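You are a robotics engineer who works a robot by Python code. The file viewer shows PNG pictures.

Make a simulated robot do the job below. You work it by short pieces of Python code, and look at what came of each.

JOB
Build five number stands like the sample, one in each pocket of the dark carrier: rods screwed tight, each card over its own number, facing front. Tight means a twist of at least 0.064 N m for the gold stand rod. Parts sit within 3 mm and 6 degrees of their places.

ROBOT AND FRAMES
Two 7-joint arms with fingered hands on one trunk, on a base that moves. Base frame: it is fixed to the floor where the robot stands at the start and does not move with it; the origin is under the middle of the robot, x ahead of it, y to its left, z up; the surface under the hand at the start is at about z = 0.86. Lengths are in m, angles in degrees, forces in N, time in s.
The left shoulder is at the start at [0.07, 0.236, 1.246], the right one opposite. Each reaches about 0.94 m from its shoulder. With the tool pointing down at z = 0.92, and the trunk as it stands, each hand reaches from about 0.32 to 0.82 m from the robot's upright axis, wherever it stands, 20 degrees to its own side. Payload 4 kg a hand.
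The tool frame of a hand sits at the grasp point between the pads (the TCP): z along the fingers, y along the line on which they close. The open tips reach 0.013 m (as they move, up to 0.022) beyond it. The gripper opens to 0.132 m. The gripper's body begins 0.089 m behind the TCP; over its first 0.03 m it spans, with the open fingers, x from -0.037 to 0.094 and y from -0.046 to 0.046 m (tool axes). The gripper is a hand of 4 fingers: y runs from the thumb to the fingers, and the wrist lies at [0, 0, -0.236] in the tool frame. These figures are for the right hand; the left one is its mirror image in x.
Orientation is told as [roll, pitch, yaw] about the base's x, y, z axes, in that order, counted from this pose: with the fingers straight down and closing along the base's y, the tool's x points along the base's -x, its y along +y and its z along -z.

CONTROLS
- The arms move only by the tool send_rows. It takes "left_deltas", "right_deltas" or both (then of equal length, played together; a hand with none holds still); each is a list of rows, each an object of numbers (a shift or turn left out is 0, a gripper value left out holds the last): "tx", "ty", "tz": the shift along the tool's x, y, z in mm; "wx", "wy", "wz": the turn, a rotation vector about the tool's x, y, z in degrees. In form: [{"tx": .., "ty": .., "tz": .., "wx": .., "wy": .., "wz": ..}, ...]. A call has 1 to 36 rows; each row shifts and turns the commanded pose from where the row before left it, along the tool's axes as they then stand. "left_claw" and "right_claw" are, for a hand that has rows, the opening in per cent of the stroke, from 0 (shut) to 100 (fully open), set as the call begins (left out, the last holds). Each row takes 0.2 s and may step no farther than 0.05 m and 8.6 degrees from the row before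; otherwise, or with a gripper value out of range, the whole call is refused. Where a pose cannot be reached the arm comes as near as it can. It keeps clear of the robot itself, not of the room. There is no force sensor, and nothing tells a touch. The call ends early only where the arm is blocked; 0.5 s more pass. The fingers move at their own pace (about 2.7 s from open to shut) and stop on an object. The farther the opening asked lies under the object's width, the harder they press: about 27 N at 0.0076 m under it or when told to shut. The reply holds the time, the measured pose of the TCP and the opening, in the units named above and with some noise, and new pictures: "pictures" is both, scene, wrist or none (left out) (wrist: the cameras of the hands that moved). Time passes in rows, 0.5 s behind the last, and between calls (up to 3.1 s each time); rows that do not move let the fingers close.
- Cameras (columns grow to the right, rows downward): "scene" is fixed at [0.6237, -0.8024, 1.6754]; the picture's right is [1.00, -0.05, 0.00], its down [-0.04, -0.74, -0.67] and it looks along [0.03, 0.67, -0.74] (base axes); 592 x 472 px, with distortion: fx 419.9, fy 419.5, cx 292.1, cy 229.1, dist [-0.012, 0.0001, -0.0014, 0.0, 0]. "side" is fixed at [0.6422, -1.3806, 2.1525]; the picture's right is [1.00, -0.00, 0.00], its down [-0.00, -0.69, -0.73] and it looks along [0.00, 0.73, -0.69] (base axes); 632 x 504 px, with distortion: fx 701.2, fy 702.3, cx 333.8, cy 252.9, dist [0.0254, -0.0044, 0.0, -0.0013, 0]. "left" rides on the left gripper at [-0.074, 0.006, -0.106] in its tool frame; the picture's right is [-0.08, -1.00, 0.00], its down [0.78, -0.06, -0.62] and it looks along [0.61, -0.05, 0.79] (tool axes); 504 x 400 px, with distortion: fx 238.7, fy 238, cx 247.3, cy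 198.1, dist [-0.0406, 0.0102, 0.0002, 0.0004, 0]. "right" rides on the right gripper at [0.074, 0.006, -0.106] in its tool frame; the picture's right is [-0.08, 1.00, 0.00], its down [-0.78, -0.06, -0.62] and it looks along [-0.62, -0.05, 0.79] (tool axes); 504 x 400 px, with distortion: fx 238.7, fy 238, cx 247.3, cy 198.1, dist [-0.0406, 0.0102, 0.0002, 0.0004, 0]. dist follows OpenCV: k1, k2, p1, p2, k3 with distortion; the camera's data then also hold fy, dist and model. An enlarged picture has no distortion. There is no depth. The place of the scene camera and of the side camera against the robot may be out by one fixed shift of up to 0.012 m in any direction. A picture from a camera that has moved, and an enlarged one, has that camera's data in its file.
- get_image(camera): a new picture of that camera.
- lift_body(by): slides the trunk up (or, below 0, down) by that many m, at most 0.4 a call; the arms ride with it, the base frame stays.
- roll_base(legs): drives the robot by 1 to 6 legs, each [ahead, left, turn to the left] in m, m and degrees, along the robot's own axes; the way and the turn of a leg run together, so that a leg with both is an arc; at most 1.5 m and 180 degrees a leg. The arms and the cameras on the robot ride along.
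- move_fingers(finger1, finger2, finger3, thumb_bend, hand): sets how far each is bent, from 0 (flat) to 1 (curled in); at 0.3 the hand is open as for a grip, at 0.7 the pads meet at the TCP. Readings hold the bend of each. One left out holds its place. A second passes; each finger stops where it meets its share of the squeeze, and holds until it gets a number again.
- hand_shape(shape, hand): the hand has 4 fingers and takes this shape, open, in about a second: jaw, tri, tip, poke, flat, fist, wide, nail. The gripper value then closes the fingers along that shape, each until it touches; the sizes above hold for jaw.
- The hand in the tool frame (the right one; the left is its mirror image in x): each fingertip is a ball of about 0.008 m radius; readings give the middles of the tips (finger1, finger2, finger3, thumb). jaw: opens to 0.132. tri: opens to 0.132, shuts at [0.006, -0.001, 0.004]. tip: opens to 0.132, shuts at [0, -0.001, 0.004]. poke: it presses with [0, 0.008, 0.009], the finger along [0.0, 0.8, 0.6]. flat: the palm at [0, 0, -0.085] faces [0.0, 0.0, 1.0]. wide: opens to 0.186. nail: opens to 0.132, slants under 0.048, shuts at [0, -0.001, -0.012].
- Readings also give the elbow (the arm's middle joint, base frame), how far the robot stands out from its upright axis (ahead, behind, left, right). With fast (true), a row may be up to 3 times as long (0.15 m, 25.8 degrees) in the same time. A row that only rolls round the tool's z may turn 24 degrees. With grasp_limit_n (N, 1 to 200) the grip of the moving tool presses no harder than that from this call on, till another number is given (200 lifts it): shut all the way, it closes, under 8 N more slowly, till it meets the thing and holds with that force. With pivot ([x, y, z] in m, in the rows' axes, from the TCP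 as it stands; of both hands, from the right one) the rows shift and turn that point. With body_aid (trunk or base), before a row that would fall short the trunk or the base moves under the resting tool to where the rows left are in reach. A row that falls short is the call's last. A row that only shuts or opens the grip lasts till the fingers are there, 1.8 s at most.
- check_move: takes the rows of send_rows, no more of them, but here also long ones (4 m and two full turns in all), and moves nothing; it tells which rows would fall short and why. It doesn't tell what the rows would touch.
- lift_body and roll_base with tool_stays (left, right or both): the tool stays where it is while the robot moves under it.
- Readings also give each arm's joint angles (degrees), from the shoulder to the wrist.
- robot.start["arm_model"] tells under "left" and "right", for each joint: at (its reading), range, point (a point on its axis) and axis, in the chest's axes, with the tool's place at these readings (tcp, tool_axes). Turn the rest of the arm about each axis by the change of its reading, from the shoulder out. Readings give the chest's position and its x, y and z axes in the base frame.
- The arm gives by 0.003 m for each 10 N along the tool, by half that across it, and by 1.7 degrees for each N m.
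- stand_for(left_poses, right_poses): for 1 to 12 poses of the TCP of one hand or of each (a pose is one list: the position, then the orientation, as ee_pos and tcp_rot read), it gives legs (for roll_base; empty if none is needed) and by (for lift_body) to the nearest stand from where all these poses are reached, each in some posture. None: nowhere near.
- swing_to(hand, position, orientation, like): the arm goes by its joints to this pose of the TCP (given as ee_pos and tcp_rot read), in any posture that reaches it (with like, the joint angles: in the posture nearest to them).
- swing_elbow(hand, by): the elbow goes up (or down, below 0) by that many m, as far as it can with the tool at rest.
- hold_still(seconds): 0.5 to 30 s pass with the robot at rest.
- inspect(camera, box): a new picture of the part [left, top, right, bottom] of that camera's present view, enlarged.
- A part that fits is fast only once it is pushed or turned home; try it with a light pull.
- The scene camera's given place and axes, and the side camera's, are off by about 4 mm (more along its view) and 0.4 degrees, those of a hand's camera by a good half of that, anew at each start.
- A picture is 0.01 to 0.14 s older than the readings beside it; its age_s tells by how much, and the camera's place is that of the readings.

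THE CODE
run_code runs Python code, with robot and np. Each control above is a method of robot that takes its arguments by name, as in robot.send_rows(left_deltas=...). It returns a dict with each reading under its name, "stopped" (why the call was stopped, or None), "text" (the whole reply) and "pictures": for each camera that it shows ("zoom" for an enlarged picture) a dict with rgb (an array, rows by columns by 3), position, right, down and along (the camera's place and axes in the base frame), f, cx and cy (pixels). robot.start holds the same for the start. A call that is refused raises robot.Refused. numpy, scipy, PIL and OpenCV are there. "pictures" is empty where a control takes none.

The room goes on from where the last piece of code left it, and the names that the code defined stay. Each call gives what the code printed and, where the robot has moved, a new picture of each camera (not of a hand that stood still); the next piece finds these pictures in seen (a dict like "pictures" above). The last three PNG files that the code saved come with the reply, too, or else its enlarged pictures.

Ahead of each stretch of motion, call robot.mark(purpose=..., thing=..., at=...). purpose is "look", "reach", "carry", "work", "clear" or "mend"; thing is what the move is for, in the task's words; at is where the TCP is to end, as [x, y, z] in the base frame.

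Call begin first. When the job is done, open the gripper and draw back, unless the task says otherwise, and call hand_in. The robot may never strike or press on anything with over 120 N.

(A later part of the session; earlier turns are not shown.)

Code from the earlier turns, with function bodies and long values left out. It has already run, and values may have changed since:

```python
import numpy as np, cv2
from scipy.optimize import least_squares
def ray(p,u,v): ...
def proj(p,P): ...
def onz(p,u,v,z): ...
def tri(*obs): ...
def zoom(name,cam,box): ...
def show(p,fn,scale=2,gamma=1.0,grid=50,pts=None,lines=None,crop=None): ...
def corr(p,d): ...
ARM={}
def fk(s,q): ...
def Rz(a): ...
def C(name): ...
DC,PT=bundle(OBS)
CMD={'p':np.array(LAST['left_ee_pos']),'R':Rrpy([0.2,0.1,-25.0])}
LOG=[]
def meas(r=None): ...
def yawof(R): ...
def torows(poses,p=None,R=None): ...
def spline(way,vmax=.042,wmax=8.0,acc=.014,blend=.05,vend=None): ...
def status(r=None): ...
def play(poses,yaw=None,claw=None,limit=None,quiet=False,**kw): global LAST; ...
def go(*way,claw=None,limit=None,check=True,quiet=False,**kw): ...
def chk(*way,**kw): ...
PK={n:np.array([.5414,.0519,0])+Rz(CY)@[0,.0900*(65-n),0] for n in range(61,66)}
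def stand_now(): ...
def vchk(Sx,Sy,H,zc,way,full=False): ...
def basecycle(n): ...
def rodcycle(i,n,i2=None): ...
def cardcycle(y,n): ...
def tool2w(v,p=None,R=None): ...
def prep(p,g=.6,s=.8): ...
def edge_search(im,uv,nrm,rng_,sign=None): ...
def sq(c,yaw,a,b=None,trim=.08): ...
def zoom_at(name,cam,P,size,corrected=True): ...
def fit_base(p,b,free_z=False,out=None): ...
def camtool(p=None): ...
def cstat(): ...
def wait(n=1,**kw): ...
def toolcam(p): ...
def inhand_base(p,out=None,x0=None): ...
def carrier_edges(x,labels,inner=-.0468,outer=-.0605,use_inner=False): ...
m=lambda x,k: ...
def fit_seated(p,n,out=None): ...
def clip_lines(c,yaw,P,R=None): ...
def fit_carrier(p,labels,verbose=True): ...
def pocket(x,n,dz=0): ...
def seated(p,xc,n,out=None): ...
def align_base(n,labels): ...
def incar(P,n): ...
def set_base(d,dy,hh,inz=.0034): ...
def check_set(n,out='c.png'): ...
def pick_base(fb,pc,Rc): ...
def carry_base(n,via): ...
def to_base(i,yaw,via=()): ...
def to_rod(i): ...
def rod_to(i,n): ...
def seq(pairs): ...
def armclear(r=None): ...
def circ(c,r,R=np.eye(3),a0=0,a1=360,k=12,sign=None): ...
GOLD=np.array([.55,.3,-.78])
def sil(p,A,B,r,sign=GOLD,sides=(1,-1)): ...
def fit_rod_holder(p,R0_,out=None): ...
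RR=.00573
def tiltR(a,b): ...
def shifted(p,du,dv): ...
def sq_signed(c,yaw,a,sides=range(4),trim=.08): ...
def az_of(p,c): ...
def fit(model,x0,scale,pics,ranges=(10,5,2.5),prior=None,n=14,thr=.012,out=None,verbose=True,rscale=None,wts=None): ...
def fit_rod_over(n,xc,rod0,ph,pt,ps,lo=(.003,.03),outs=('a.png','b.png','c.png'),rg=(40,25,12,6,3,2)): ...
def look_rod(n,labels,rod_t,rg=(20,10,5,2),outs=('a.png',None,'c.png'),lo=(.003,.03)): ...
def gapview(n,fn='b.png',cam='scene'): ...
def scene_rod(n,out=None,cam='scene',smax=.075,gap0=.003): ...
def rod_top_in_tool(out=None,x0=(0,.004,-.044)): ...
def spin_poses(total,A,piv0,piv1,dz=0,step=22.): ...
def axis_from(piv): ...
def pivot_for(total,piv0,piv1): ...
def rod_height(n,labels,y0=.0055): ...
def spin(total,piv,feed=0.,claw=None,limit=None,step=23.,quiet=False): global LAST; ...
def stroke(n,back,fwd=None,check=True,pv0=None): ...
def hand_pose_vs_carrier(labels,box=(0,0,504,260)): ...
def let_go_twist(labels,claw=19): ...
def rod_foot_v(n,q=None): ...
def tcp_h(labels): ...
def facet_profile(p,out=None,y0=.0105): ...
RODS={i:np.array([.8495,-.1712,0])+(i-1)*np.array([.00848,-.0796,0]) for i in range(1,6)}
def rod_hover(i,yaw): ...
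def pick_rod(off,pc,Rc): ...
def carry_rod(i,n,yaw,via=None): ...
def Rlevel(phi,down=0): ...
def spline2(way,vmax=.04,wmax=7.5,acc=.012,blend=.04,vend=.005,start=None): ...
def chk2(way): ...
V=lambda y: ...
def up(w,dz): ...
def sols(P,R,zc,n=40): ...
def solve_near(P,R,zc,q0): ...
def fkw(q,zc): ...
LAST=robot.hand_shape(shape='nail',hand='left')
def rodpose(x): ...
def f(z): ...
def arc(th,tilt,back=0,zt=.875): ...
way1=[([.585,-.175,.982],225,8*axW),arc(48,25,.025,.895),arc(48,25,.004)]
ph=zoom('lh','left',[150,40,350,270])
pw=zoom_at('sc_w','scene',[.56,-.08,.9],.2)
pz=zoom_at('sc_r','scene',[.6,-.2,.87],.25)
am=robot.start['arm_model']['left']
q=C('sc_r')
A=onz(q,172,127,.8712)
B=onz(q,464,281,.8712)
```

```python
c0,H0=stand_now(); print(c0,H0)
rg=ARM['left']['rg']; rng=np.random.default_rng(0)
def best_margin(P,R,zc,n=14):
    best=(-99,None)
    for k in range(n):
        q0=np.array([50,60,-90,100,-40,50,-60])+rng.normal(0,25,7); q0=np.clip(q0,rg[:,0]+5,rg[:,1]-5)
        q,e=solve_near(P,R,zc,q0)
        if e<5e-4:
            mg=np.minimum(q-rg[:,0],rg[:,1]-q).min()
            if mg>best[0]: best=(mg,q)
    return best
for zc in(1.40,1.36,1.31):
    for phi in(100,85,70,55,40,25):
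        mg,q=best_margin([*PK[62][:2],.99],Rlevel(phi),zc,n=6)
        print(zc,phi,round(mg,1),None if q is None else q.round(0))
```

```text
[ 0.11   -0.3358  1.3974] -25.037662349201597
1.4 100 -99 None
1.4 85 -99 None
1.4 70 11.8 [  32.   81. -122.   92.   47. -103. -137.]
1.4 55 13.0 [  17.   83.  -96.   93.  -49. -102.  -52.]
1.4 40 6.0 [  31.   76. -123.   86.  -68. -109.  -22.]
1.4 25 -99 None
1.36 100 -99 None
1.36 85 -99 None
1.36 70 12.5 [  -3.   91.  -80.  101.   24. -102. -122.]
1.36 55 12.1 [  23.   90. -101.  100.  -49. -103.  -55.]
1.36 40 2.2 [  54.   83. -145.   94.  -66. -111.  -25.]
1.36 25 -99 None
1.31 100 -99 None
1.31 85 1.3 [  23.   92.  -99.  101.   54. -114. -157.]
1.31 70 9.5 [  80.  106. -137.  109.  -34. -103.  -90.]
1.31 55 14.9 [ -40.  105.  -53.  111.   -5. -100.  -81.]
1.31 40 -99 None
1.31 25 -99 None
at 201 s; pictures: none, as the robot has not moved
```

```python
print(RODS)
def Rt(yaw,tilt): return Rlevel(yaw,90-tilt)
print(np.abs(Rt(30,0)-V(30)).max())
uR=(B-A)/np.linalg.norm(B-A); Gp=A+uR*.038; print(Gp)
for i in(1,2):
  for phi in(-25,-10,5,20):
    mg,q=best_margin([*RODS[i][:2],1.0],Rlevel(phi),1.40,n=5); print(i,phi,round(mg,1),None if q is None else q.round(0))
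pre=[([.57,-.16,.95],V(200)),([*Gp[:2],.875],V(144)),([*Gp[:2],.97],V(130))]
for i in(1,2):
  for phi in(-25,-10,5,20):
    Hx=RODS[i]
    way=pre+[([.65,-.24,1.02],V(70)),([.74,-.25,1.06],Rt(phi+15,15)),([.80,-.25,1.075],Rt(phi,35)),([Hx[0],Hx[1],1.075],Rt(phi,65)),([Hx[0],Hx[1],1.05],Rt(phi,90)),([Hx[0],Hx[1],1.0],Rt(phi,90))]
    print(i,phi,chk2(way))
```

```text
{1: array([ 0.8495, -0.1712,  0.    ]), 2: array([ 0.858 , -0.2508,  0.    ]), 3: array([ 0.8665, -0.3304,  0.    ]), 4: array([ 0.8749, -0.41  ,  0.    ]), 5: array([ 0.8834, -0.4896,  0.    ])}
6.123233995736766e-17
[ 0.5779 -0.1607  0.8712]
1 -25 21.2 [  3.  -2.  51.  84. -51.  -0.  84.]
1 -10 -99 None
1 5 1.0 [  78.   33. -146.   86.  -65.  -99.  -52.]
1 20 9.7 [  63.   40. -112.   81.  -69. -105.  -70.]
2 -25 -99 None
2 -10 -99 None
2 5 11.7 [  74.   27. -135.   80.  -71.  -97.  -55.]
2 20 10.0 [  61.   30. -106.   72.  -69. -105.  -76.]
1 -25 row 7, 8, 9 (row 7: joint 7 at its end (1 is at the shoulder); short by 0.032 m and 11.0 degrees; another posture of the arm reaches the last pose; with body_aid the robo
1 -10 row 8, 9 (row 8: joint 3, 7 at its end (1 is at the shoulder); short by 0.026 m and 26.0 degrees; another posture of the arm reaches the last pose; with body_aid the robo
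1 5 row 8, 9 (row 8: joint 3, 7 at its end (1 is at the shoulder); short by 0.02 m and 19.0 degrees; another posture of the arm reaches the last pose; with body_aid the robot
1 20 row 8, 9 (row 8: joint 3, 5 at its end (1 is at the shoulder); short by 0.019 m and 20.0 degrees; another posture of the arm reaches the last pose; with body_aid the robo
2 -25 row 8, 9 (row 8: joint 3, 7 at its end (1 is at the shoulder); short by 0.025 m and 27.0 degrees; another posture of the arm reaches the last pose; with body_aid the robo
2 -10 row 8, 9 (row 8: joint 3, 7 at its end (1 is at the shoulder); short by 0.02 m and 20.0 degrees; another posture of the arm reaches the last pose; with body_aid the robot
2 5 every row is in reach
2 20 row 8, 9 (row 8: joint 3, 5 at its end (1 is at the shoulder); short by 0.02 m and 21.0 degrees; another posture of the arm reaches the last pose; with body_aid the robot
at 201 s; pictures: scene, side
```

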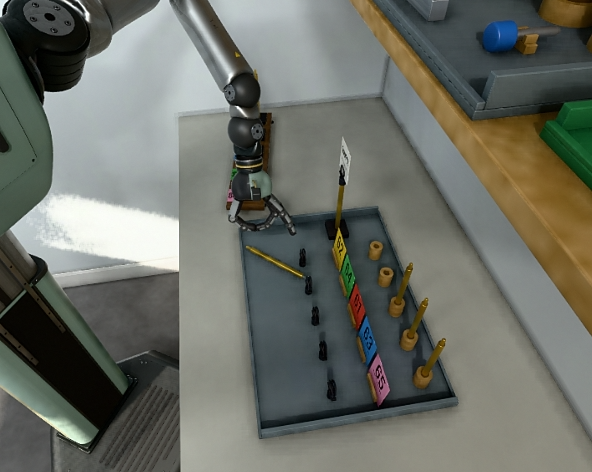

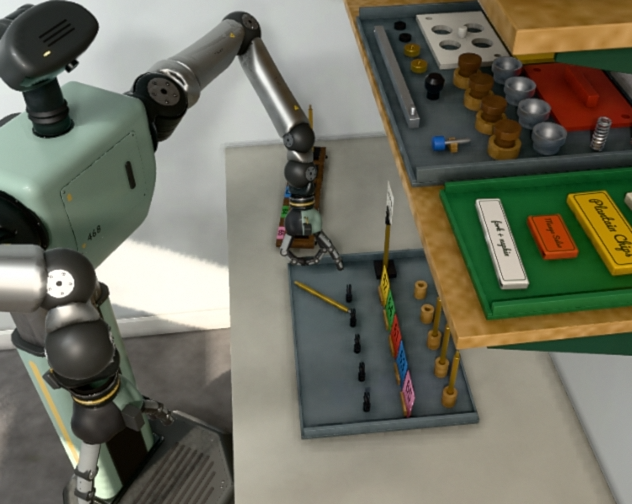

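```python
Hx=RODS[2]+[.0016,.0009,0]
for phi in(-2,2,5,9,13):
  for tl in(82,86):
    way=pre+[([.65,-.24,1.02],V(70)),([.74,-.25,1.06],Rt(phi+15,15)),([.80,-.25,1.075],Rt(phi,35)),([Hx[0],Hx[1],1.075],Rt(phi,65)),([Hx[0],Hx[1],1.04],Rt(phi,tl)),([Hx[0],Hx[1],.99],Rt(phi,tl))]
    print(phi,tl,chk2(way)[:90])
```

```text
-2 82 row 8, 9 (row 8: joint 3, 7 at its end (1 is at the shoulder); short by 0.018 m and 9.0 de
-2 86 row 8, 9 (row 8: joint 3, 7 at its end (1 is at the shoulder); short by 0.021 m and 13.0 d
2 82 row 8, 9 (row 8: joint 3, 7 at its end (1 is at the shoulder); short by 0.015 m and 7.0 de
2 86 row 8, 9 (row 8: joint 3, 7 at its end (1 is at the shoulder); short by 0.018 m and 11.0 d
5 82 every row is in reach
5 86 every row is in reach
9 82 every row is in reach
9 86 every row is in reach
13 82 every row is in reach
13 86 every row is in reach
at 201 s; pictures: scene, side
```

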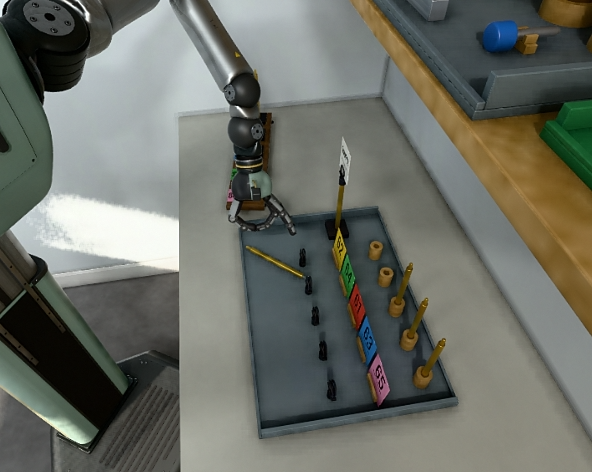

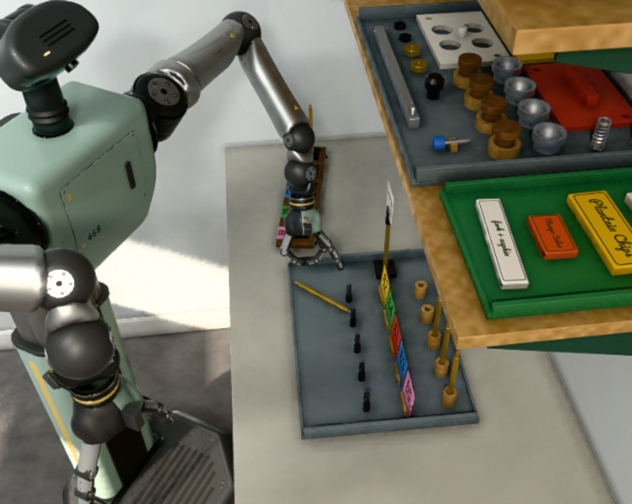

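```python
Gp=A+uR*.042; yR=143.9
robot.mark(purpose='mend',thing='gold stand rod',at=[Gp[0],Gp[1],.878])
LAST=robot.hand_shape(shape='jaw',hand='left')
go(([Gp[0]-.004,Gp[1]+.004,.935],190),([Gp[0]-.002,Gp[1]+.001,.915],yR+6),([Gp[0]-.002,Gp[1]+.001,.893],yR),claw=22,limit=27,blend=.02,vend=.005); pc,Rc=cstat(); print(LAST['left_fingertips'])
ph=zoom('lh','left',[130,80,370,270]); show(ph,'b.png',scale=2,gamma=.8,grid=50)
pz=zoom_at('sc_r','scene',[.6,-.18,.88],.25); show(pz,'c.png',scale=1.5,gamma=.8,grid=50)
```

```text
t 206.8 pos [ 0.581  -0.1618  0.8948] rot [0.2, -0.3, 143.9] err mm [1.9 0.2 1.8] deg [0.02 0.36 0.  ] gap 0.0295 
  q [63.1, 71.7, -96.8, 116.8, -63.8, -21.3, 29.5] elbow [0.5159, 0.0887, 1.3338] chest z 1.3977 stopped None
  cam-derived tcp [ 0.5816 -0.1633  0.8957] err mm [ 2.5 -1.3  2.7] deg [-0.07  0.26  0.07]
[[-0.0232, 0.0224, 0.0053], [-0.0006, 0.0225, 0.0051], [0.0228, 0.0215, 0.0061], [0.0002, -0.0242, 0.003]]
at 207 s; pictures: scene, left, side, b.png, c.png
```

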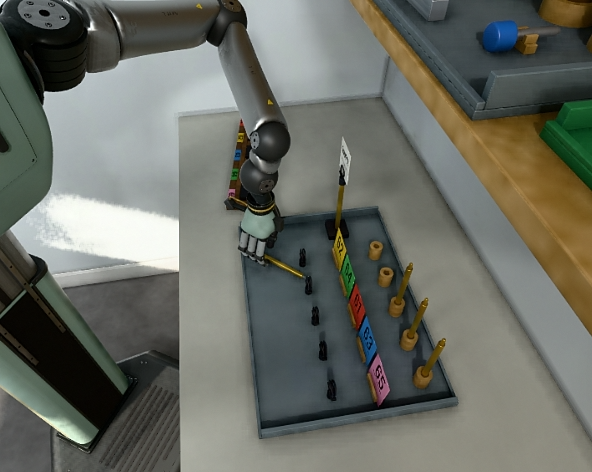

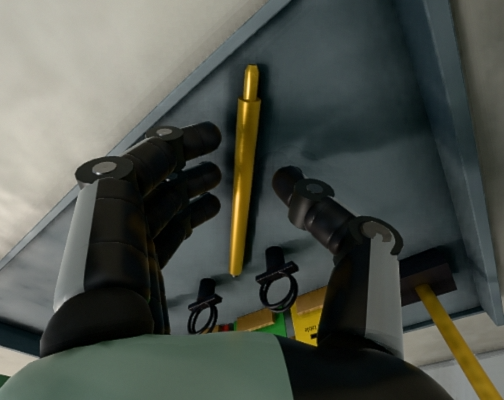

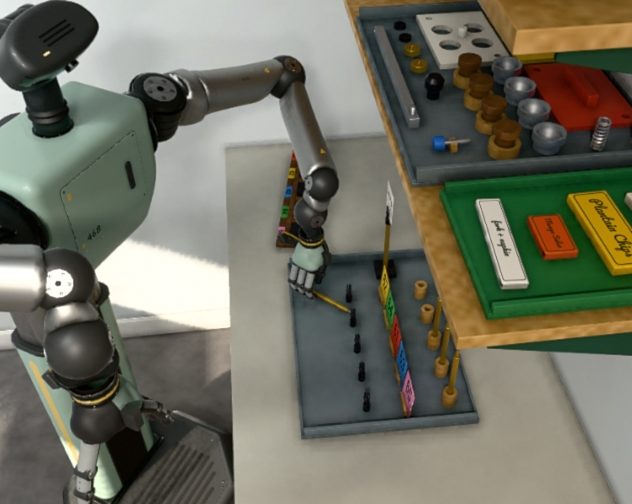

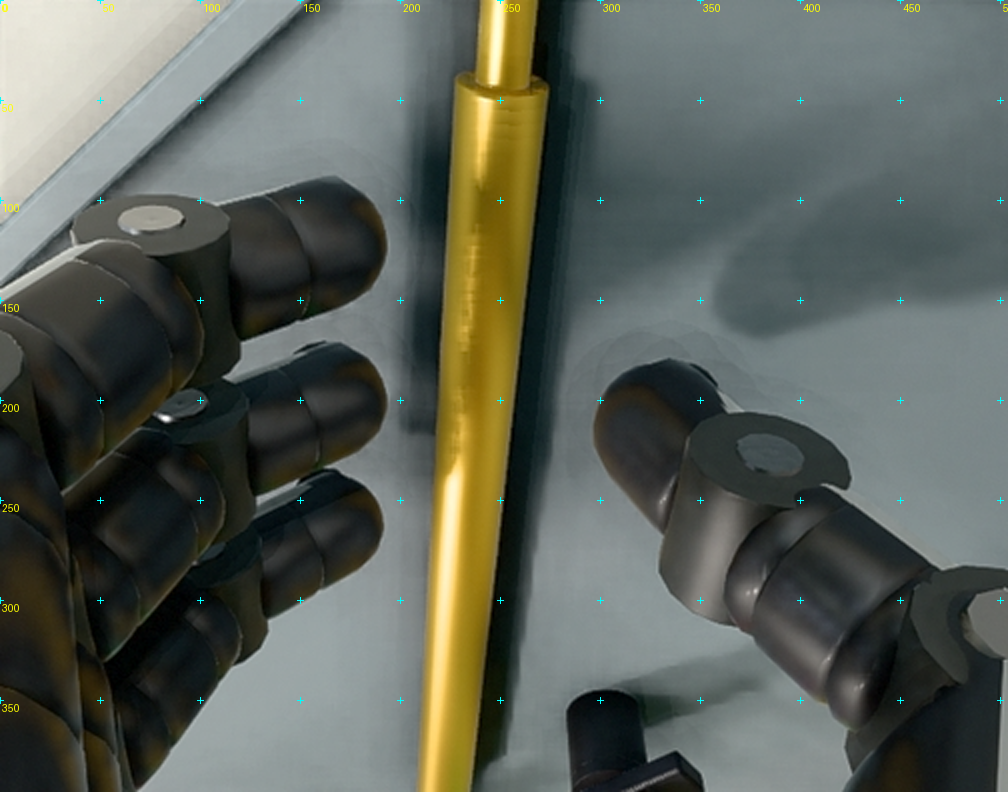

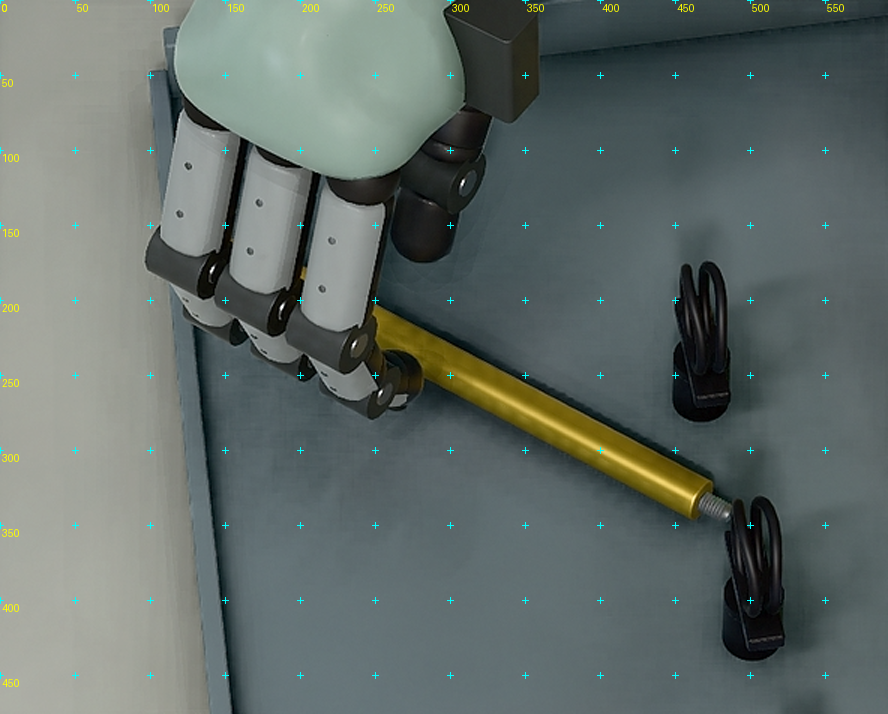

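```python
ph2=zoom('lh2','left',[100,50,400,288]); q=toolcam(ph2); qs=C('sc_r')
def lying(x,k):
    o=np.array([x[0],x[1],x[2]]); d=np.array([np.cos(np.radians(x[3])),np.sin(np.radians(x[3])),0]); at=lambda s:o+d*s
    Rr=np.c_[[0,0,-1],np.cross(d,[0,0,-1]),d]
    return q,sil(q,at(.002),at(.05),RR)+sil(q,at(.05),at(.10),RR)+sil(q,at(.10),at(.148),RR)+circ(at(.1498),RR,Rr,-60,60,3,GOLD)+circ(at(-.0162),.0021,Rr,120,240,3,GOLD)
x=fit(lying,[-.042,0,.0245,0],[.001,.001,.001,1],[ph2],ranges=(12,6,3),n=10,out='a.png'); print(x)
pc,Rc=camtool(ph2); print('rod axis z from camera pose',pc[2]-x[2], 'y at pinch',x[1]-x[0]*np.radians(x[3]))
```

```text
fit: n [(90, 120)] median px [np.float64(0.42)]
[-0.0468  0.0018  0.0186  0.3484]
rod axis z from camera pose 0.8770490471776788 y at pinch 0.002060890623775136
at 207 s; pictures: a.png
```

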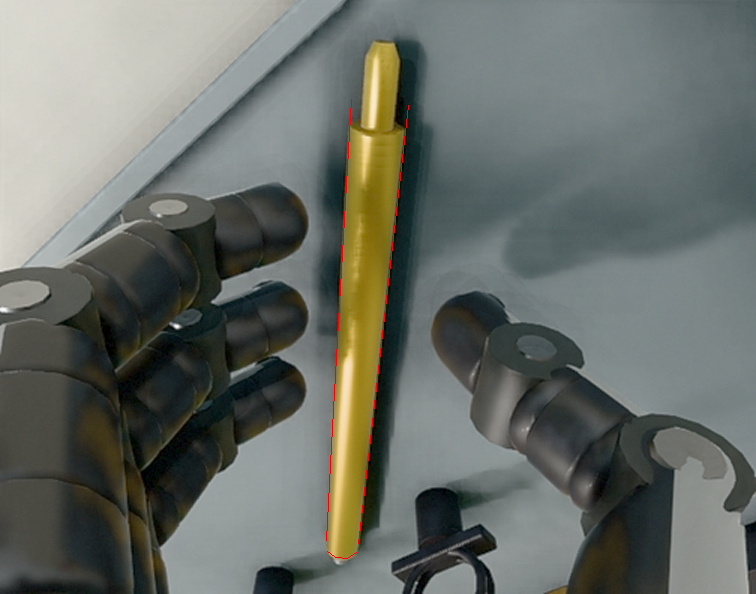

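```python
def f(z):
    o=z[:3]*.001; d=np.array([1,z[3]*.001,0]); return np.r_[proj(q,o)[0]-[251.3,84],proj(q,o-d*.0162)[0]-[255.3,28.5],proj(q,o+d*.15)[0]-[228.3,367.5]]
s=least_squares(f,[-42,0,24,0]); print(s.x.round(1),s.fun.round(1),'axis z',pc[2]-s.x[2]*.001)
P=CMD['p']+Rc@[0,.0015,0]; P[2]=.8745
go((P,yR),vmax=.008,acc=.008,vend=.003); cstat(); print(LAST['left_fingertips'])
```

```text
[-38.8   1.9  21.7   1.9] [-0.4  1.5  0.3 -1.1  0.1 -0.5] axis z 0.873987311274251
t 207.7 pos [ 0.5805 -0.1628  0.882 ] rot [0.0, 0.1, 144.0] err mm [2.2 0.4 7.5] deg [-0.06 -0.08  0.1 ] gap 0.0304 
  q [61.5, 70.7, -97.2, 114.9, -61.6, -22.1, 28.1] elbow [0.5185, 0.0865, 1.3272] chest z 1.3972 stopped None
  cam-derived tcp [ 0.5805 -0.1642  0.8815] err mm [ 2.2 -1.   7. ] deg [-0.15  0.11 -0.02]
[[-0.0232, 0.0224, 0.0053], [-0.0006, 0.0225, 0.0051], [0.0235, 0.0219, 0.0056], [0.0002, -0.0242, 0.003]]
at 208 s; pictures: scene, left, side
```

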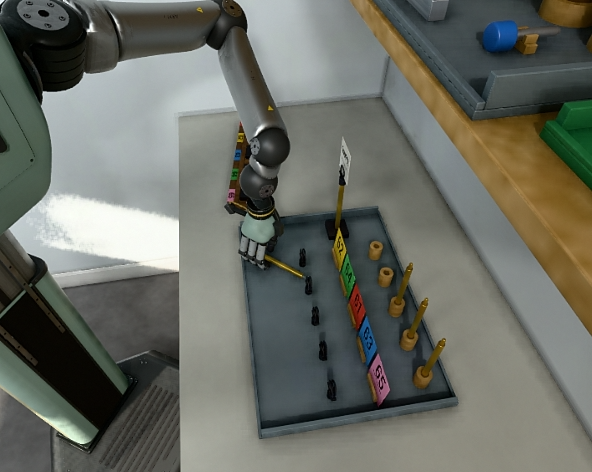

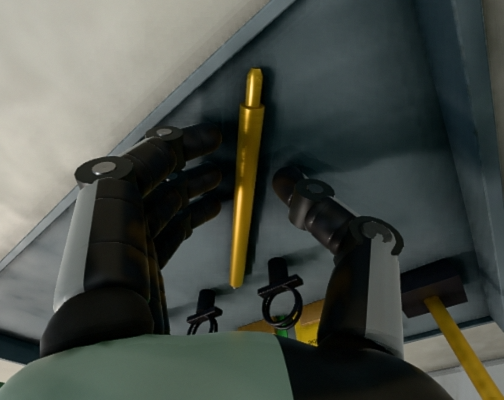

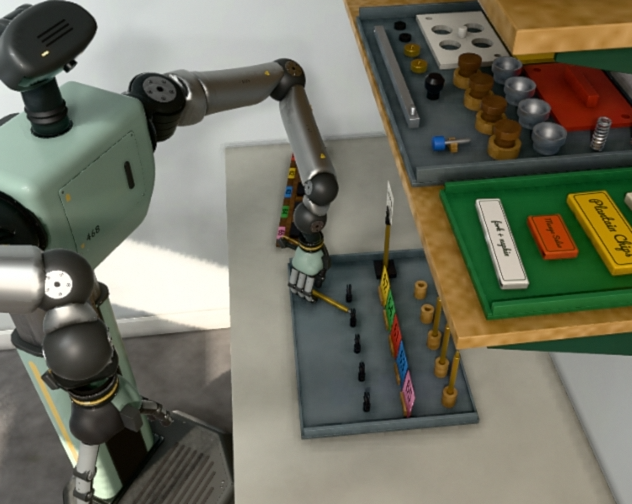

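```python
ph2=zoom('lh2','left',[100,55,400,293]); q=toolcam(ph2); show(ph2,'a.png',scale=2,gamma=.6,grid=50)
pz=zoom_at('sc_r','scene',[.585,-.17,.875],.12); show(pz,'c.png',scale=1.7,gamma=.6,grid=50)
pz=zoom_at('side_r','side',[.585,-.17,.875],.12); show(pz,'b.png',scale=1.5,gamma=.6,grid=50)
```

```text
at 214 s; pictures: a.png, c.png, b.png
```

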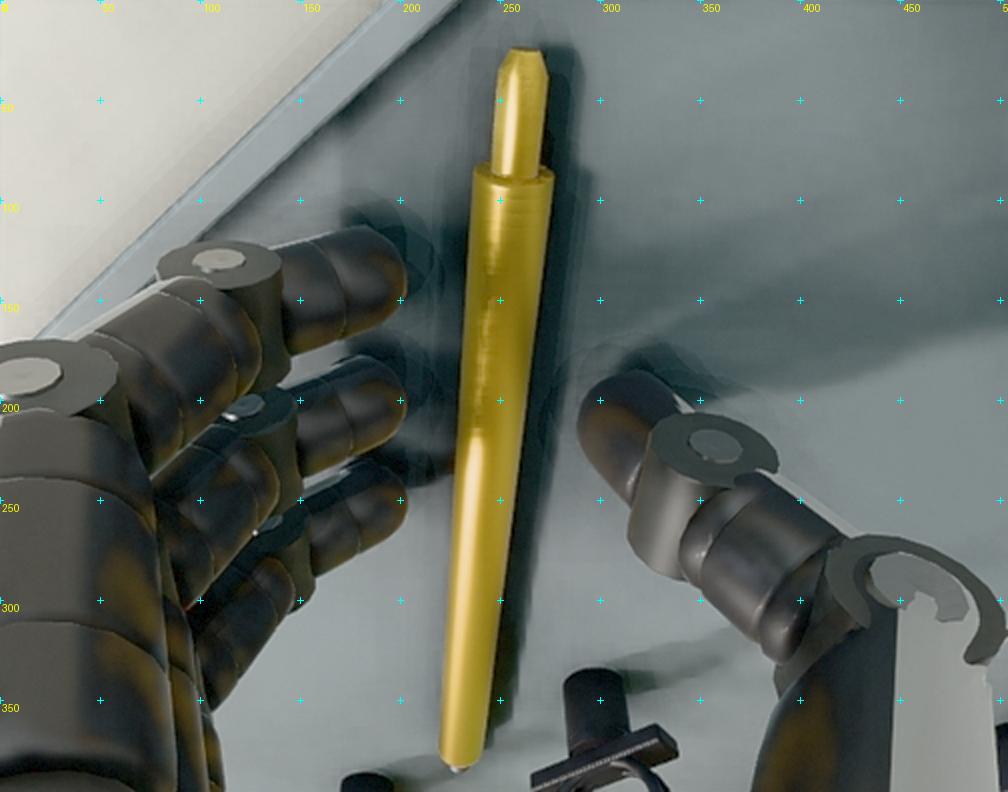

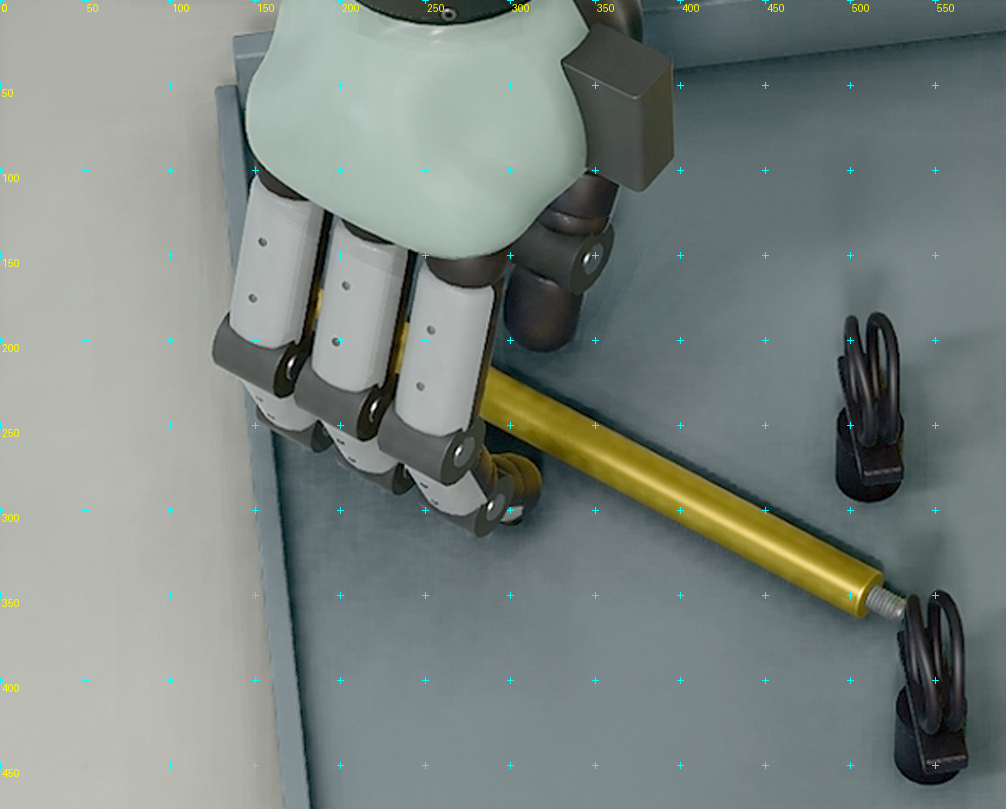

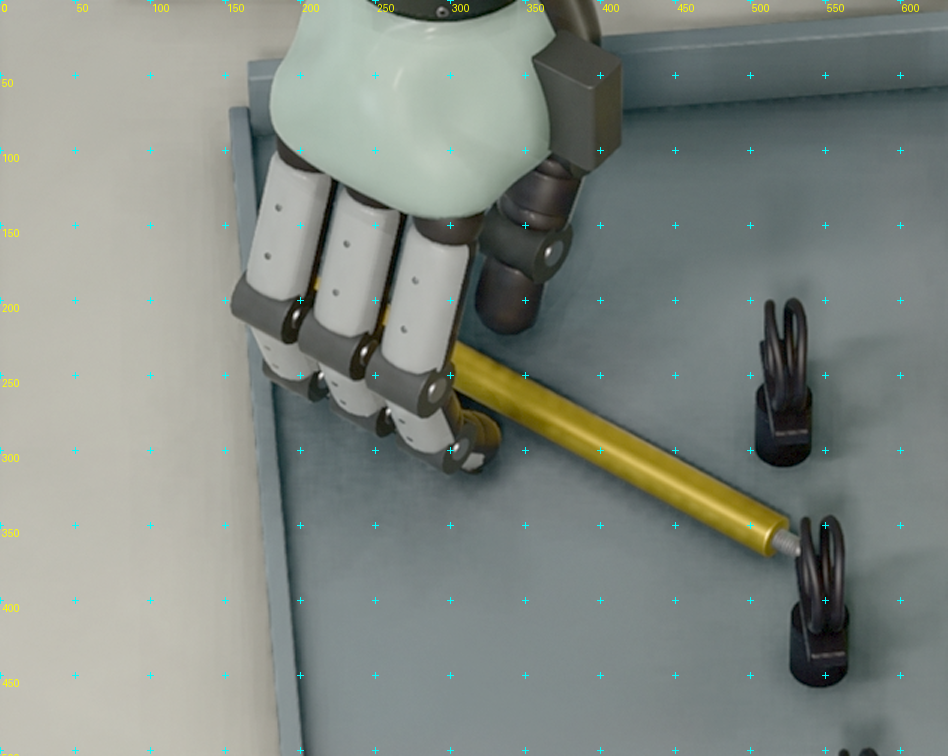

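```python
def f(z):
    o=z[:3]*.001; d=np.array([1,z[3]*.001,0]); return np.r_[proj(q,o)[0]-[256.8,86.5],proj(q,o-d*.0162)[0]-[262.5,25],proj(q,o+d*.15+[0,0,-RR*.8])[0]-[230,383]]
s=least_squares(f,[-42,0,10,0]); pc,Rc=camtool(ph2); print(s.x.round(1),s.fun.round(1),'axis z',pc[2]-s.x[2]*.001,pc)
qs=C('sc_r'); print(tri((qs,508,349),(C('side_r'),517,357)), onz(qs,508,349,.8712))
print('wall corner',tri((qs,127,51),(C('side_r'),153,72)),[onz(qs,127,51,z).round(4) for z in(.872,.876,.88)])
r=robot.get_image(camera='left'); print(r['text'][:700])
```

```text
[-39.1   0.3  11.3   3.5] [ 0.   0.2 -0.  -0.1 -0.  -0.1] axis z 0.8713346606972112 [ 0.5804 -0.1643  0.8826]
(array([ 0.6685, -0.2263,  0.8705]), [0.6, 0.6]) [ 0.6678 -0.227   0.8712]
wall corner (array([ 0.5118, -0.0563,  0.8677]), [0.1, 0.1]) [array([ 0.5123, -0.0602,  0.872 ]), array([ 0.5129, -0.0638,  0.876 ]), array([ 0.5134, -0.0675,  0.88  ])]
taken
at 217 s; pictures: none, as the robot has not moved
```

```python
print(LAST['text'][:900]); print(LOG[-2][0],LOG[-1][0])
o,w=ray(q,110,130); 
for xt in(-.031,-.033): X=o+w*(xt-o[0])/w[0]; print('DIP1 tool',X, 'world',pc+Rc@X)
o,w=ray(q,180,137); X=o+w*(-.023-o[0])/w[0]; print('ball1',X)
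for uv in[(79,135),(141,127)]:
    o,w=ray(q,*uv); print(o+w*(-.032-o[0])/w[0])
for uv in[(230,0),(130,85),(30,168)]: print('wall inner foot',onz(ph2,*uv,.8655),'top',onz(ph2,*uv,.878))
```

```text
clock: 207.7
left_ee_pos: [0.5805, -0.1628, 0.882]
left_tcp_rot: [0.0, 0.1, 144.0]
left_finger_gap: 0.0304
left_shape: jaw
left_bend: [0.61, 0.62, 0.62, 0.61]
left_fingertips: [[-0.0232, 0.0224, 0.0053], [-0.0006, 0.0225, 0.0051], [0.0235, 0.0219, 0.0056], [0.0002, -0.0242, 0.003]]
left_joint angles: [61.5, 70.7, -97.2, 114.9, -61.6, -22.1, 28.1]
left_elbow: [0.5185, 0.0865, 1.3272]
right_ee_pos: [0.3379, -0.8589, 1.2807]
right_tcp_rot: [0.1, 0.0, -25.1]
right_finger_gap: 0.1317
right_shape: jaw
right_bend: [0.3, 0.3, 0.3, 0.3]
right_fingertips: [[0.0229, 0.0735, 0.0055], [-0.0004, 0.0739, 0.0052], [-0.0223, 0.0744, 0.0042], [0.0002, -0.0745, 0.004]]
right_joint angles: [-13.7, 131.8, 23.3, 116.7, -73.1, 37.6, 46.4]
right_elbow: [0.0422, -0.8425, 1.6241]
left joints allow a turn about the tool's z of: [200.0, -140.0]
trunk travel left (down, up): [-0.879, 0.061]
robot x, y, heading: [0.1
{'p': array([ 0.5791, -0.162 ,  0.893 ]), 'R': array([[ 0.808 , -0.5892,  0.    ],
       [-0.5892, -0.808 ,  0.    ],
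       [ 0.    ,  0.    , -1.    ]]), 'yaw': 275.8} {'p': array([ 0.5783, -0.1632,  0.8745]), 'R': array([[ 0.808 , -0.5892,  0.    ],
       [-0.5892, -0.808 ,  0.    ],
       [ 0.    ,  0.    , -1.    ]]), 'yaw': 143.9}
DIP1 tool [-0.031   0.0387 -0.0085] world [ 0.5326 -0.1773  0.8911]
DIP1 tool [-0.033   0.0371 -0.0131] world [ 0.5319 -0.1749  0.8957]
ball1 [-0.023   0.0229  0.0082]
[-0.032   0.0442 -0.0151]
[-0.032   0.0307 -0.0075]
wall inner foot [ 0.5266 -0.1369  0.8655] top [ 0.5256 -0.1357  0.878 ]
wall inner foot [ 0.5292 -0.1755  0.8655] top [ 0.528  -0.1704  0.878 ]
wall inner foot [ 0.5321 -0.2252  0.8655] top [ 0.5306 -0.2151  0.878 ]
at 217 s; pictures: none, as the robot has not moved
```

```python
P=CMD['p']+Rc@[.003,0,.005]
play([(CMD['p']*.4+P*.6,CMD['R']),(P,CMD['R'])]); cstat(); print(LAST['left_fingertips'])
ph2=zoom('lh2','left',[100,55,400,293]); q=toolcam(ph2); show(ph2,'a.png',scale=2,gamma=.6,grid=50)
```

```text
t 221.5 pos [ 0.5809 -0.1637  0.8828] rot [-0.1, -0.2, 143.9] err mm [ 0.2  1.3 13.3] deg [ 0.2  0.1 -0. ] gap 0.0304 
  q [61.6, 70.1, -97.0, 114.4, -62.1, -22.0, 28.3] elbow [0.5206, 0.0816, 1.3235] chest z 1.3967 stopped None
  cam-derived tcp [ 0.5809 -0.1651  0.8816] err mm [ 0.2 -0.1 12.1] deg [0.06 0.03 0.12]
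[[-0.0232, 0.0224, 0.0053], [-0.0006, 0.0225, 0.0051], [0.0235, 0.0219, 0.0056], [0.0002, -0.0242, 0.003]]
at 222 s; pictures: scene, side, a.png
```

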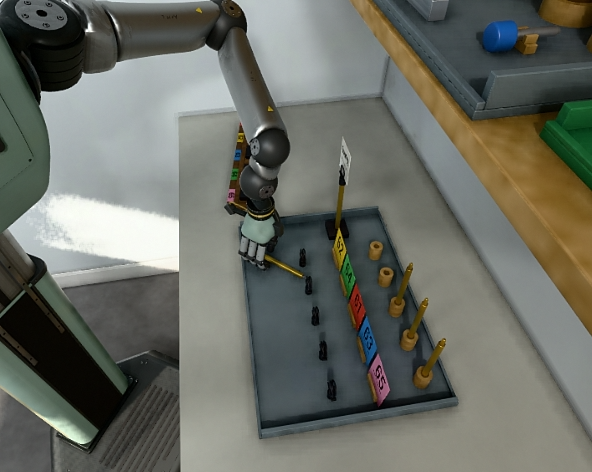

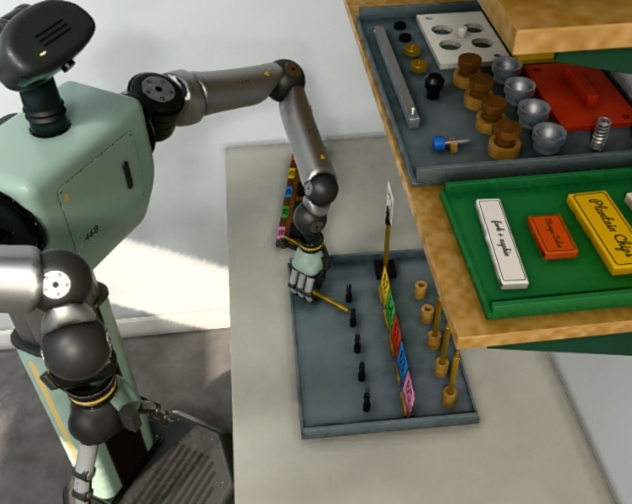

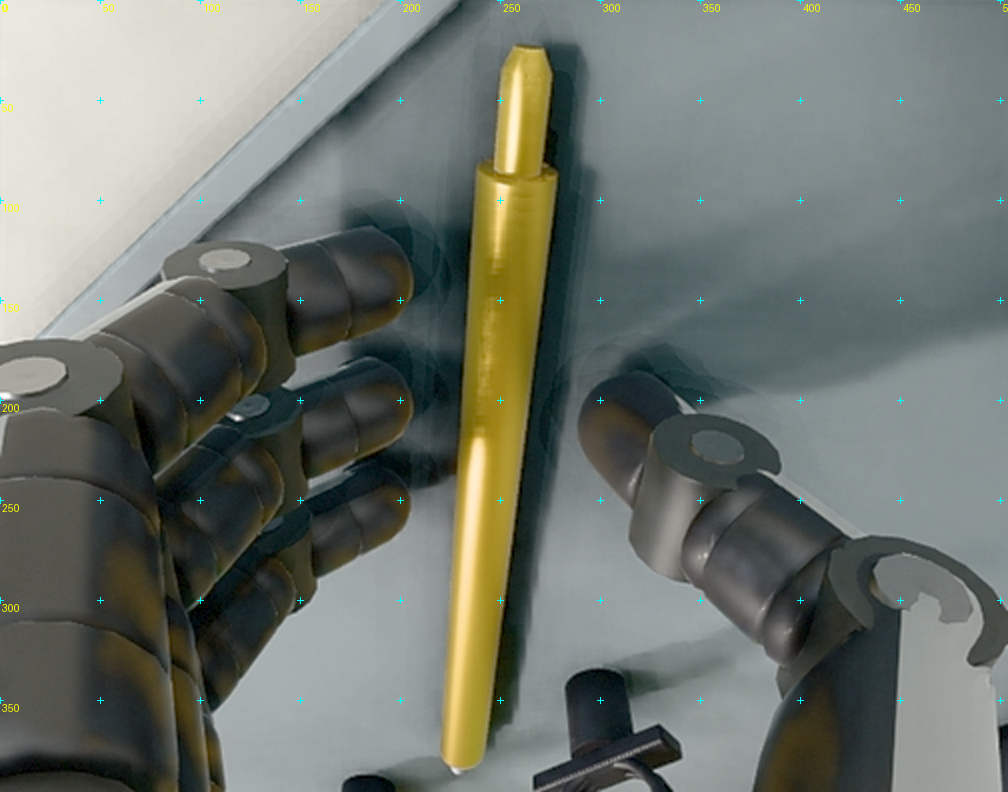

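```python
P=CMD['p']+Rc@[-.002,0,-.008]
play([(P,CMD['R'])]); cstat()
```

```text
t 226.5 pos [ 0.5822 -0.1632  0.8831] rot [0.1, -0.1, 143.9] err mm [3.1 0.6 5.6] deg [-0.02  0.14  0.  ] gap 0.0286 
  q [61.6, 70.7, -96.9, 115.2, -62.2, -22.1, 28.5] elbow [0.5183, 0.0832, 1.3249] chest z 1.3979 stopped None
  cam-derived tcp [ 0.5819 -0.1642  0.8825] err mm [ 2.9 -0.4  5. ] deg [-0.11  0.08  0.01]
at 227 s; pictures: scene, side
```

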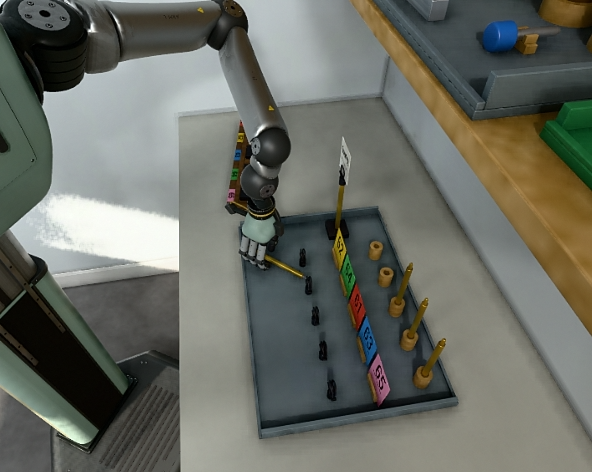

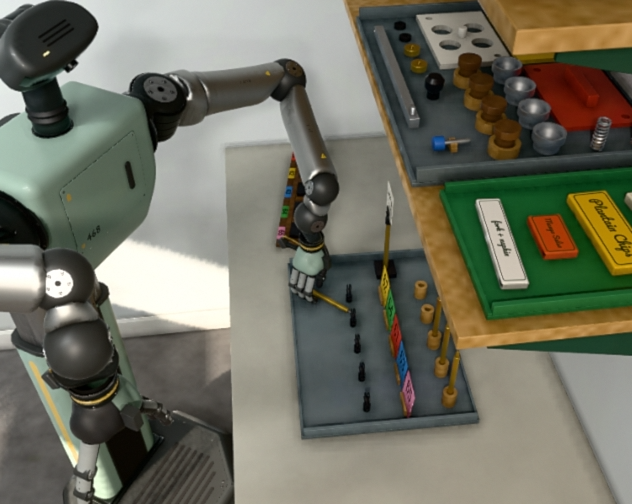

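```python
wait(2,claw=0,limit=27); cstat(); t=np.array(LAST['left_fingertips']); print(t,'d',np.linalg.norm(t[1]-t[3]))
ph2=zoom('lh2','left',[100,55,400,293]); q=toolcam(ph2); show(ph2,'a.png',scale=2,gamma=.6,grid=50)
```

```text
t 228.2 pos [ 0.5804 -0.1645  0.8828] rot [0.2, 0.0, 144.0] err mm [ 1.3 -0.7  5.3] deg [-0.16  0.12  0.1 ] gap 0.0151 
  q [61.5, 70.6, -96.9, 115.1, -61.9, -22.3, 28.4] elbow [0.5182, 0.0824, 1.3259] chest z 1.3983 stopped None
  cam-derived tcp [ 0.5811 -0.1647  0.8821] err mm [ 2.  -0.9  4.6] deg [-0.08  0.01  0.16]
[[-0.0237  0.012   0.0039]
 [-0.0001  0.0116  0.0043]
 [ 0.0228  0.0117  0.0034]
 [-0.0003 -0.0091 -0.0002]] d 0.02118442824340558
at 228 s; pictures: scene, left, side, a.png
```

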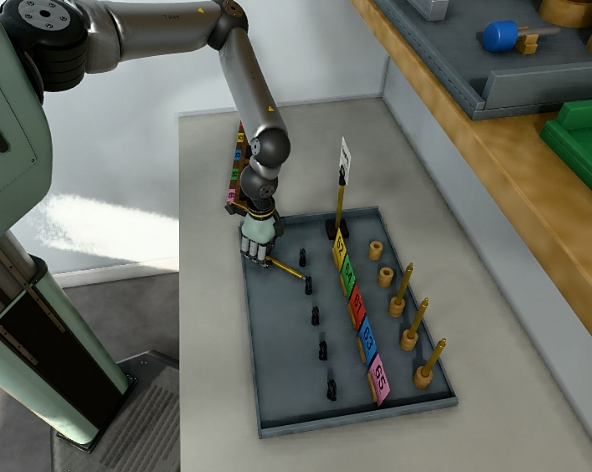

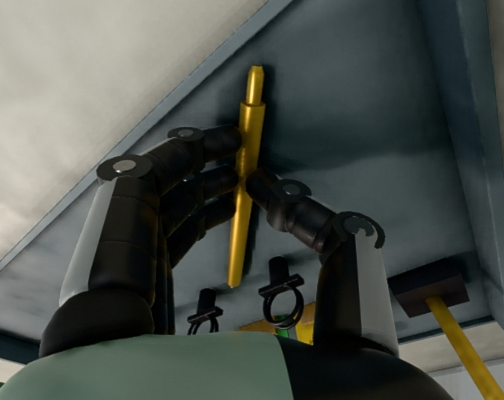

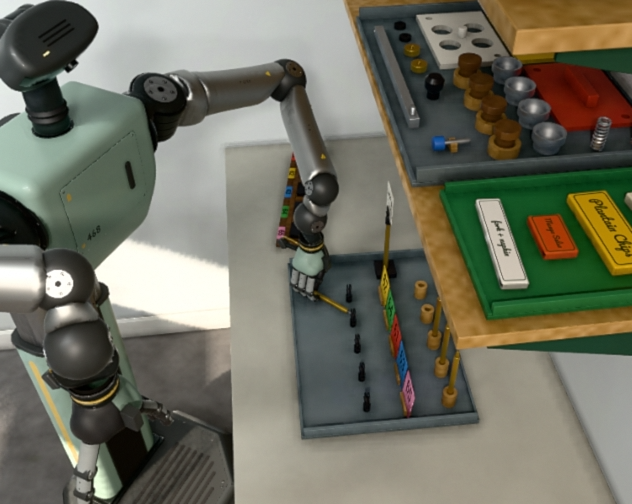

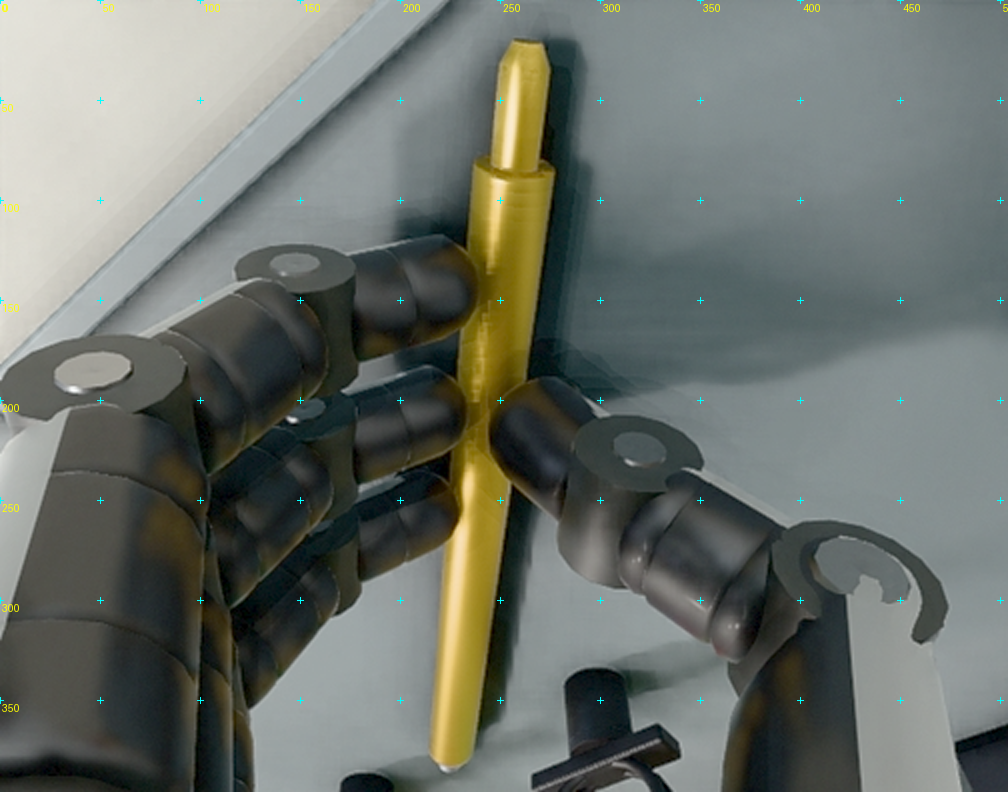

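```python
for c,r in LOG:
    if r['left_shape']=='nail': print(r['clock'],np.round(r['left_ee_pos'],4),np.round(c['p'],4),r['left_bend'],r['left_fingertips'])
print(LAST['left_bend'])
ps=robot.get_image(camera='scene')['pictures']['scene']; qs=corr(ps,DC['scene'])
print('table edge',onz(qs,179,250,.86),onz(qs,180,400,.86))
pz=zoom_at('sc_f','scene',[.55,-.32,.87],.25); show(pz,'c.png',scale=1.7,gamma=.7,grid=50)
```

```text
187.3 [ 0.5934 -0.1685  0.9183] [ 0.5924 -0.1673  0.915 ] [0.01, 0.68, 0.0, 0.42] [[-0.0228, 0.1029, -0.0117], [0.0004, 0.0203, -0.011], [0.0234, 0.1033, -0.0117], [-0.0004, -0.0283, -0.0129]]
189.2 [ 0.5947 -0.1722  0.862 ] [ 0.5931 -0.1713  0.8544] [0.02, 0.7, 0.01, 0.52] [[-0.0226, 0.1011, -0.0112], [0.0002, 0.0194, -0.012], [0.0225, 0.1015, -0.0121], [-0.0002, -0.0202, -0.0141]]
189.9 [ 0.5948 -0.1714  0.8622] [ 0.5931 -0.1713  0.8544] [0.09, 0.72, 0.03, 0.53] [[-0.0231, 0.0941, -0.005], [0.0005, 0.0144, -0.0141], [0.0229, 0.1003, -0.0113], [0.0002, -0.0179, -0.0157]]
191.4 [ 0.5944 -0.1719  0.8626] [ 0.5931 -0.1713  0.8544] [0.1, 0.73, 0.03, 0.92] [[-0.0233, 0.0928, -0.0043], [-0.0007, 0.0116, -0.0121], [0.0236, 0.1007, -0.0098], [-0.0004, -0.015, -0.0147]]
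193.7 [ 0.5961 -0.1711  0.8987] [ 0.5931 -0.1713  0.8964] [0.12, 0.73, 0.12, 0.9] [[-0.0233, 0.0899, -0.0026], [0.0, 0.0115, -0.0115], [0.0228, 0.0908, -0.0027], [0.0005, -0.0125, -0.0124]]
196.2 [ 0.6309 -0.2004  0.9723] [ 0.6285 -0.1991  0.9684] [0.11, 0.73, 0.13, 0.9] [[-0.0228, 0.0922, -0.0036], [-0.0004, 0.0114, -0.011], [0.0234, 0.0884, -0.0021], [0.0005, -0.0125, -0.0124]]
201.3 [ 0.5642 -0.146   0.9444] [ 0.5616 -0.1457  0.9428] [0.22, 0.76, 0.19, 0.89] [[-0.0229, 0.0824, 0.0005], [-0.0001, 0.0045, -0.0117], [0.023, 0.0846, 0.0015], [-0.0001, -0.0073, -0.0131]]
[0.68, 0.68, 0.68, 0.67]
table edge [ 0.3642 -0.1225  0.86  ] [ 0.4135 -0.4992  0.86  ]
at 228 s; pictures: c.png
```

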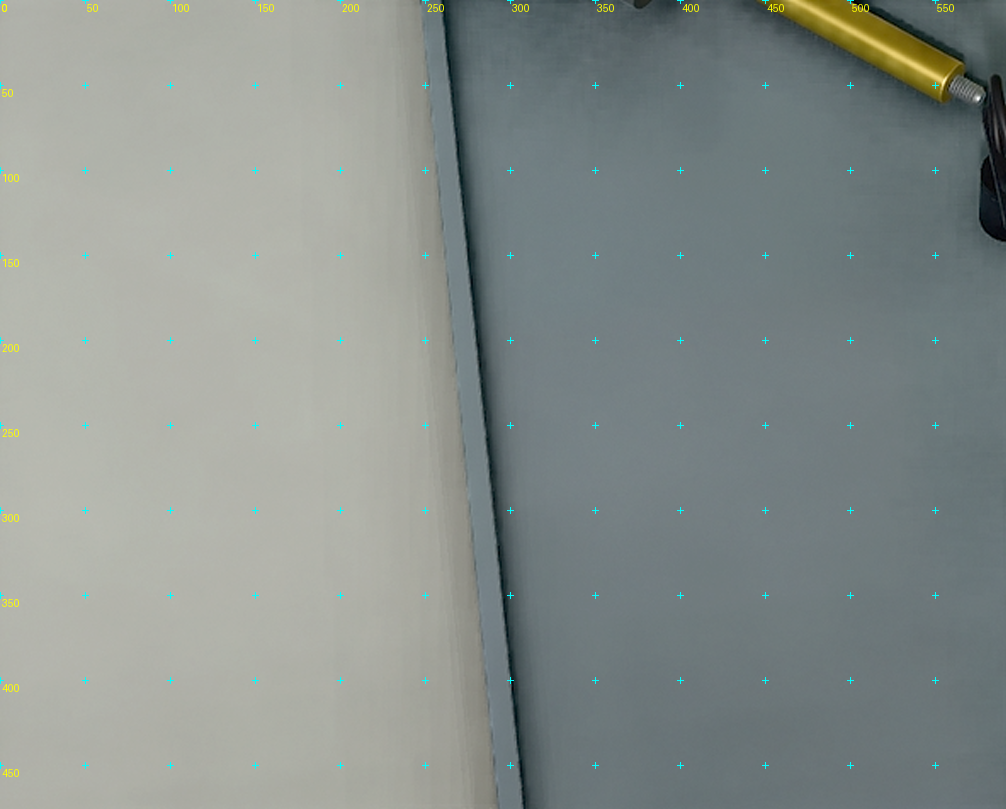

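```python
def Rtl(az,tilt,roll):  # hand leaning so that it points toward azimuth az; roll 0: camera on top, 180: camera below
    return Rt(az,tilt)@Rz(roll)
up=[([.575,-.17,.93],V(150))]
for az,G in((5,[.505,-.24,.887]),(-84,[.603,-.025,.901])):
  for tilt in(30,45,60):
    for roll in(0,180,-180):
        if az==5: mid=[(np.array(G)+[0,0,.04],Rtl(az,tilt*.3,0)@Rz(-90 if roll==0 else -170 if roll<0 else -180))]
        else: mid=[(np.array(G)+[0,0,.04],Rtl(az,tilt*.3,0)@Rz(90 if roll==0 else 180))]
        if roll<0: continue
        print(az,tilt,roll,chk2(up+mid+[(np.array(G)+[0,0,.03],Rtl(az,tilt,roll)),(G,Rtl(az,tilt,roll))])[:120])
```

```text
5 30 0 row 3 (row 3: joint 3, 5 at its end (1 is at the shoulder); short by 0.002 m and 3.0 degrees; another posture of the arm
5 30 180 every row is in reach
5 45 0 row 3, 4 (row 3: joint 3, 5 at its end (1 is at the shoulder); short by 0.005 m and 43.0 degrees; another posture of the
5 45 180 row 3, 4 (row 3: joint 3, 5 at its end (1 is at the shoulder); short by 0.005 m and 16.0 degrees; another posture of the
5 60 0 row 3, 4 (row 3: joint 3, 5 at its end (1 is at the shoulder); short by 0.007 m and 65.0 degrees; another posture of the
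5 60 180 row 3, 4 (row 3: joint 3, 5 at its end (1 is at the shoulder); short by 0.007 m and 31.0 degrees; another posture of the
-84 30 0 every row is in reach
-84 30 180 every row is in reach
-84 45 0 every row is in reach
-84 45 180 every row is in reach
-84 60 0 every row is in reach
-84 60 180 every row is in reach
at 228 s; pictures: scene, side
```

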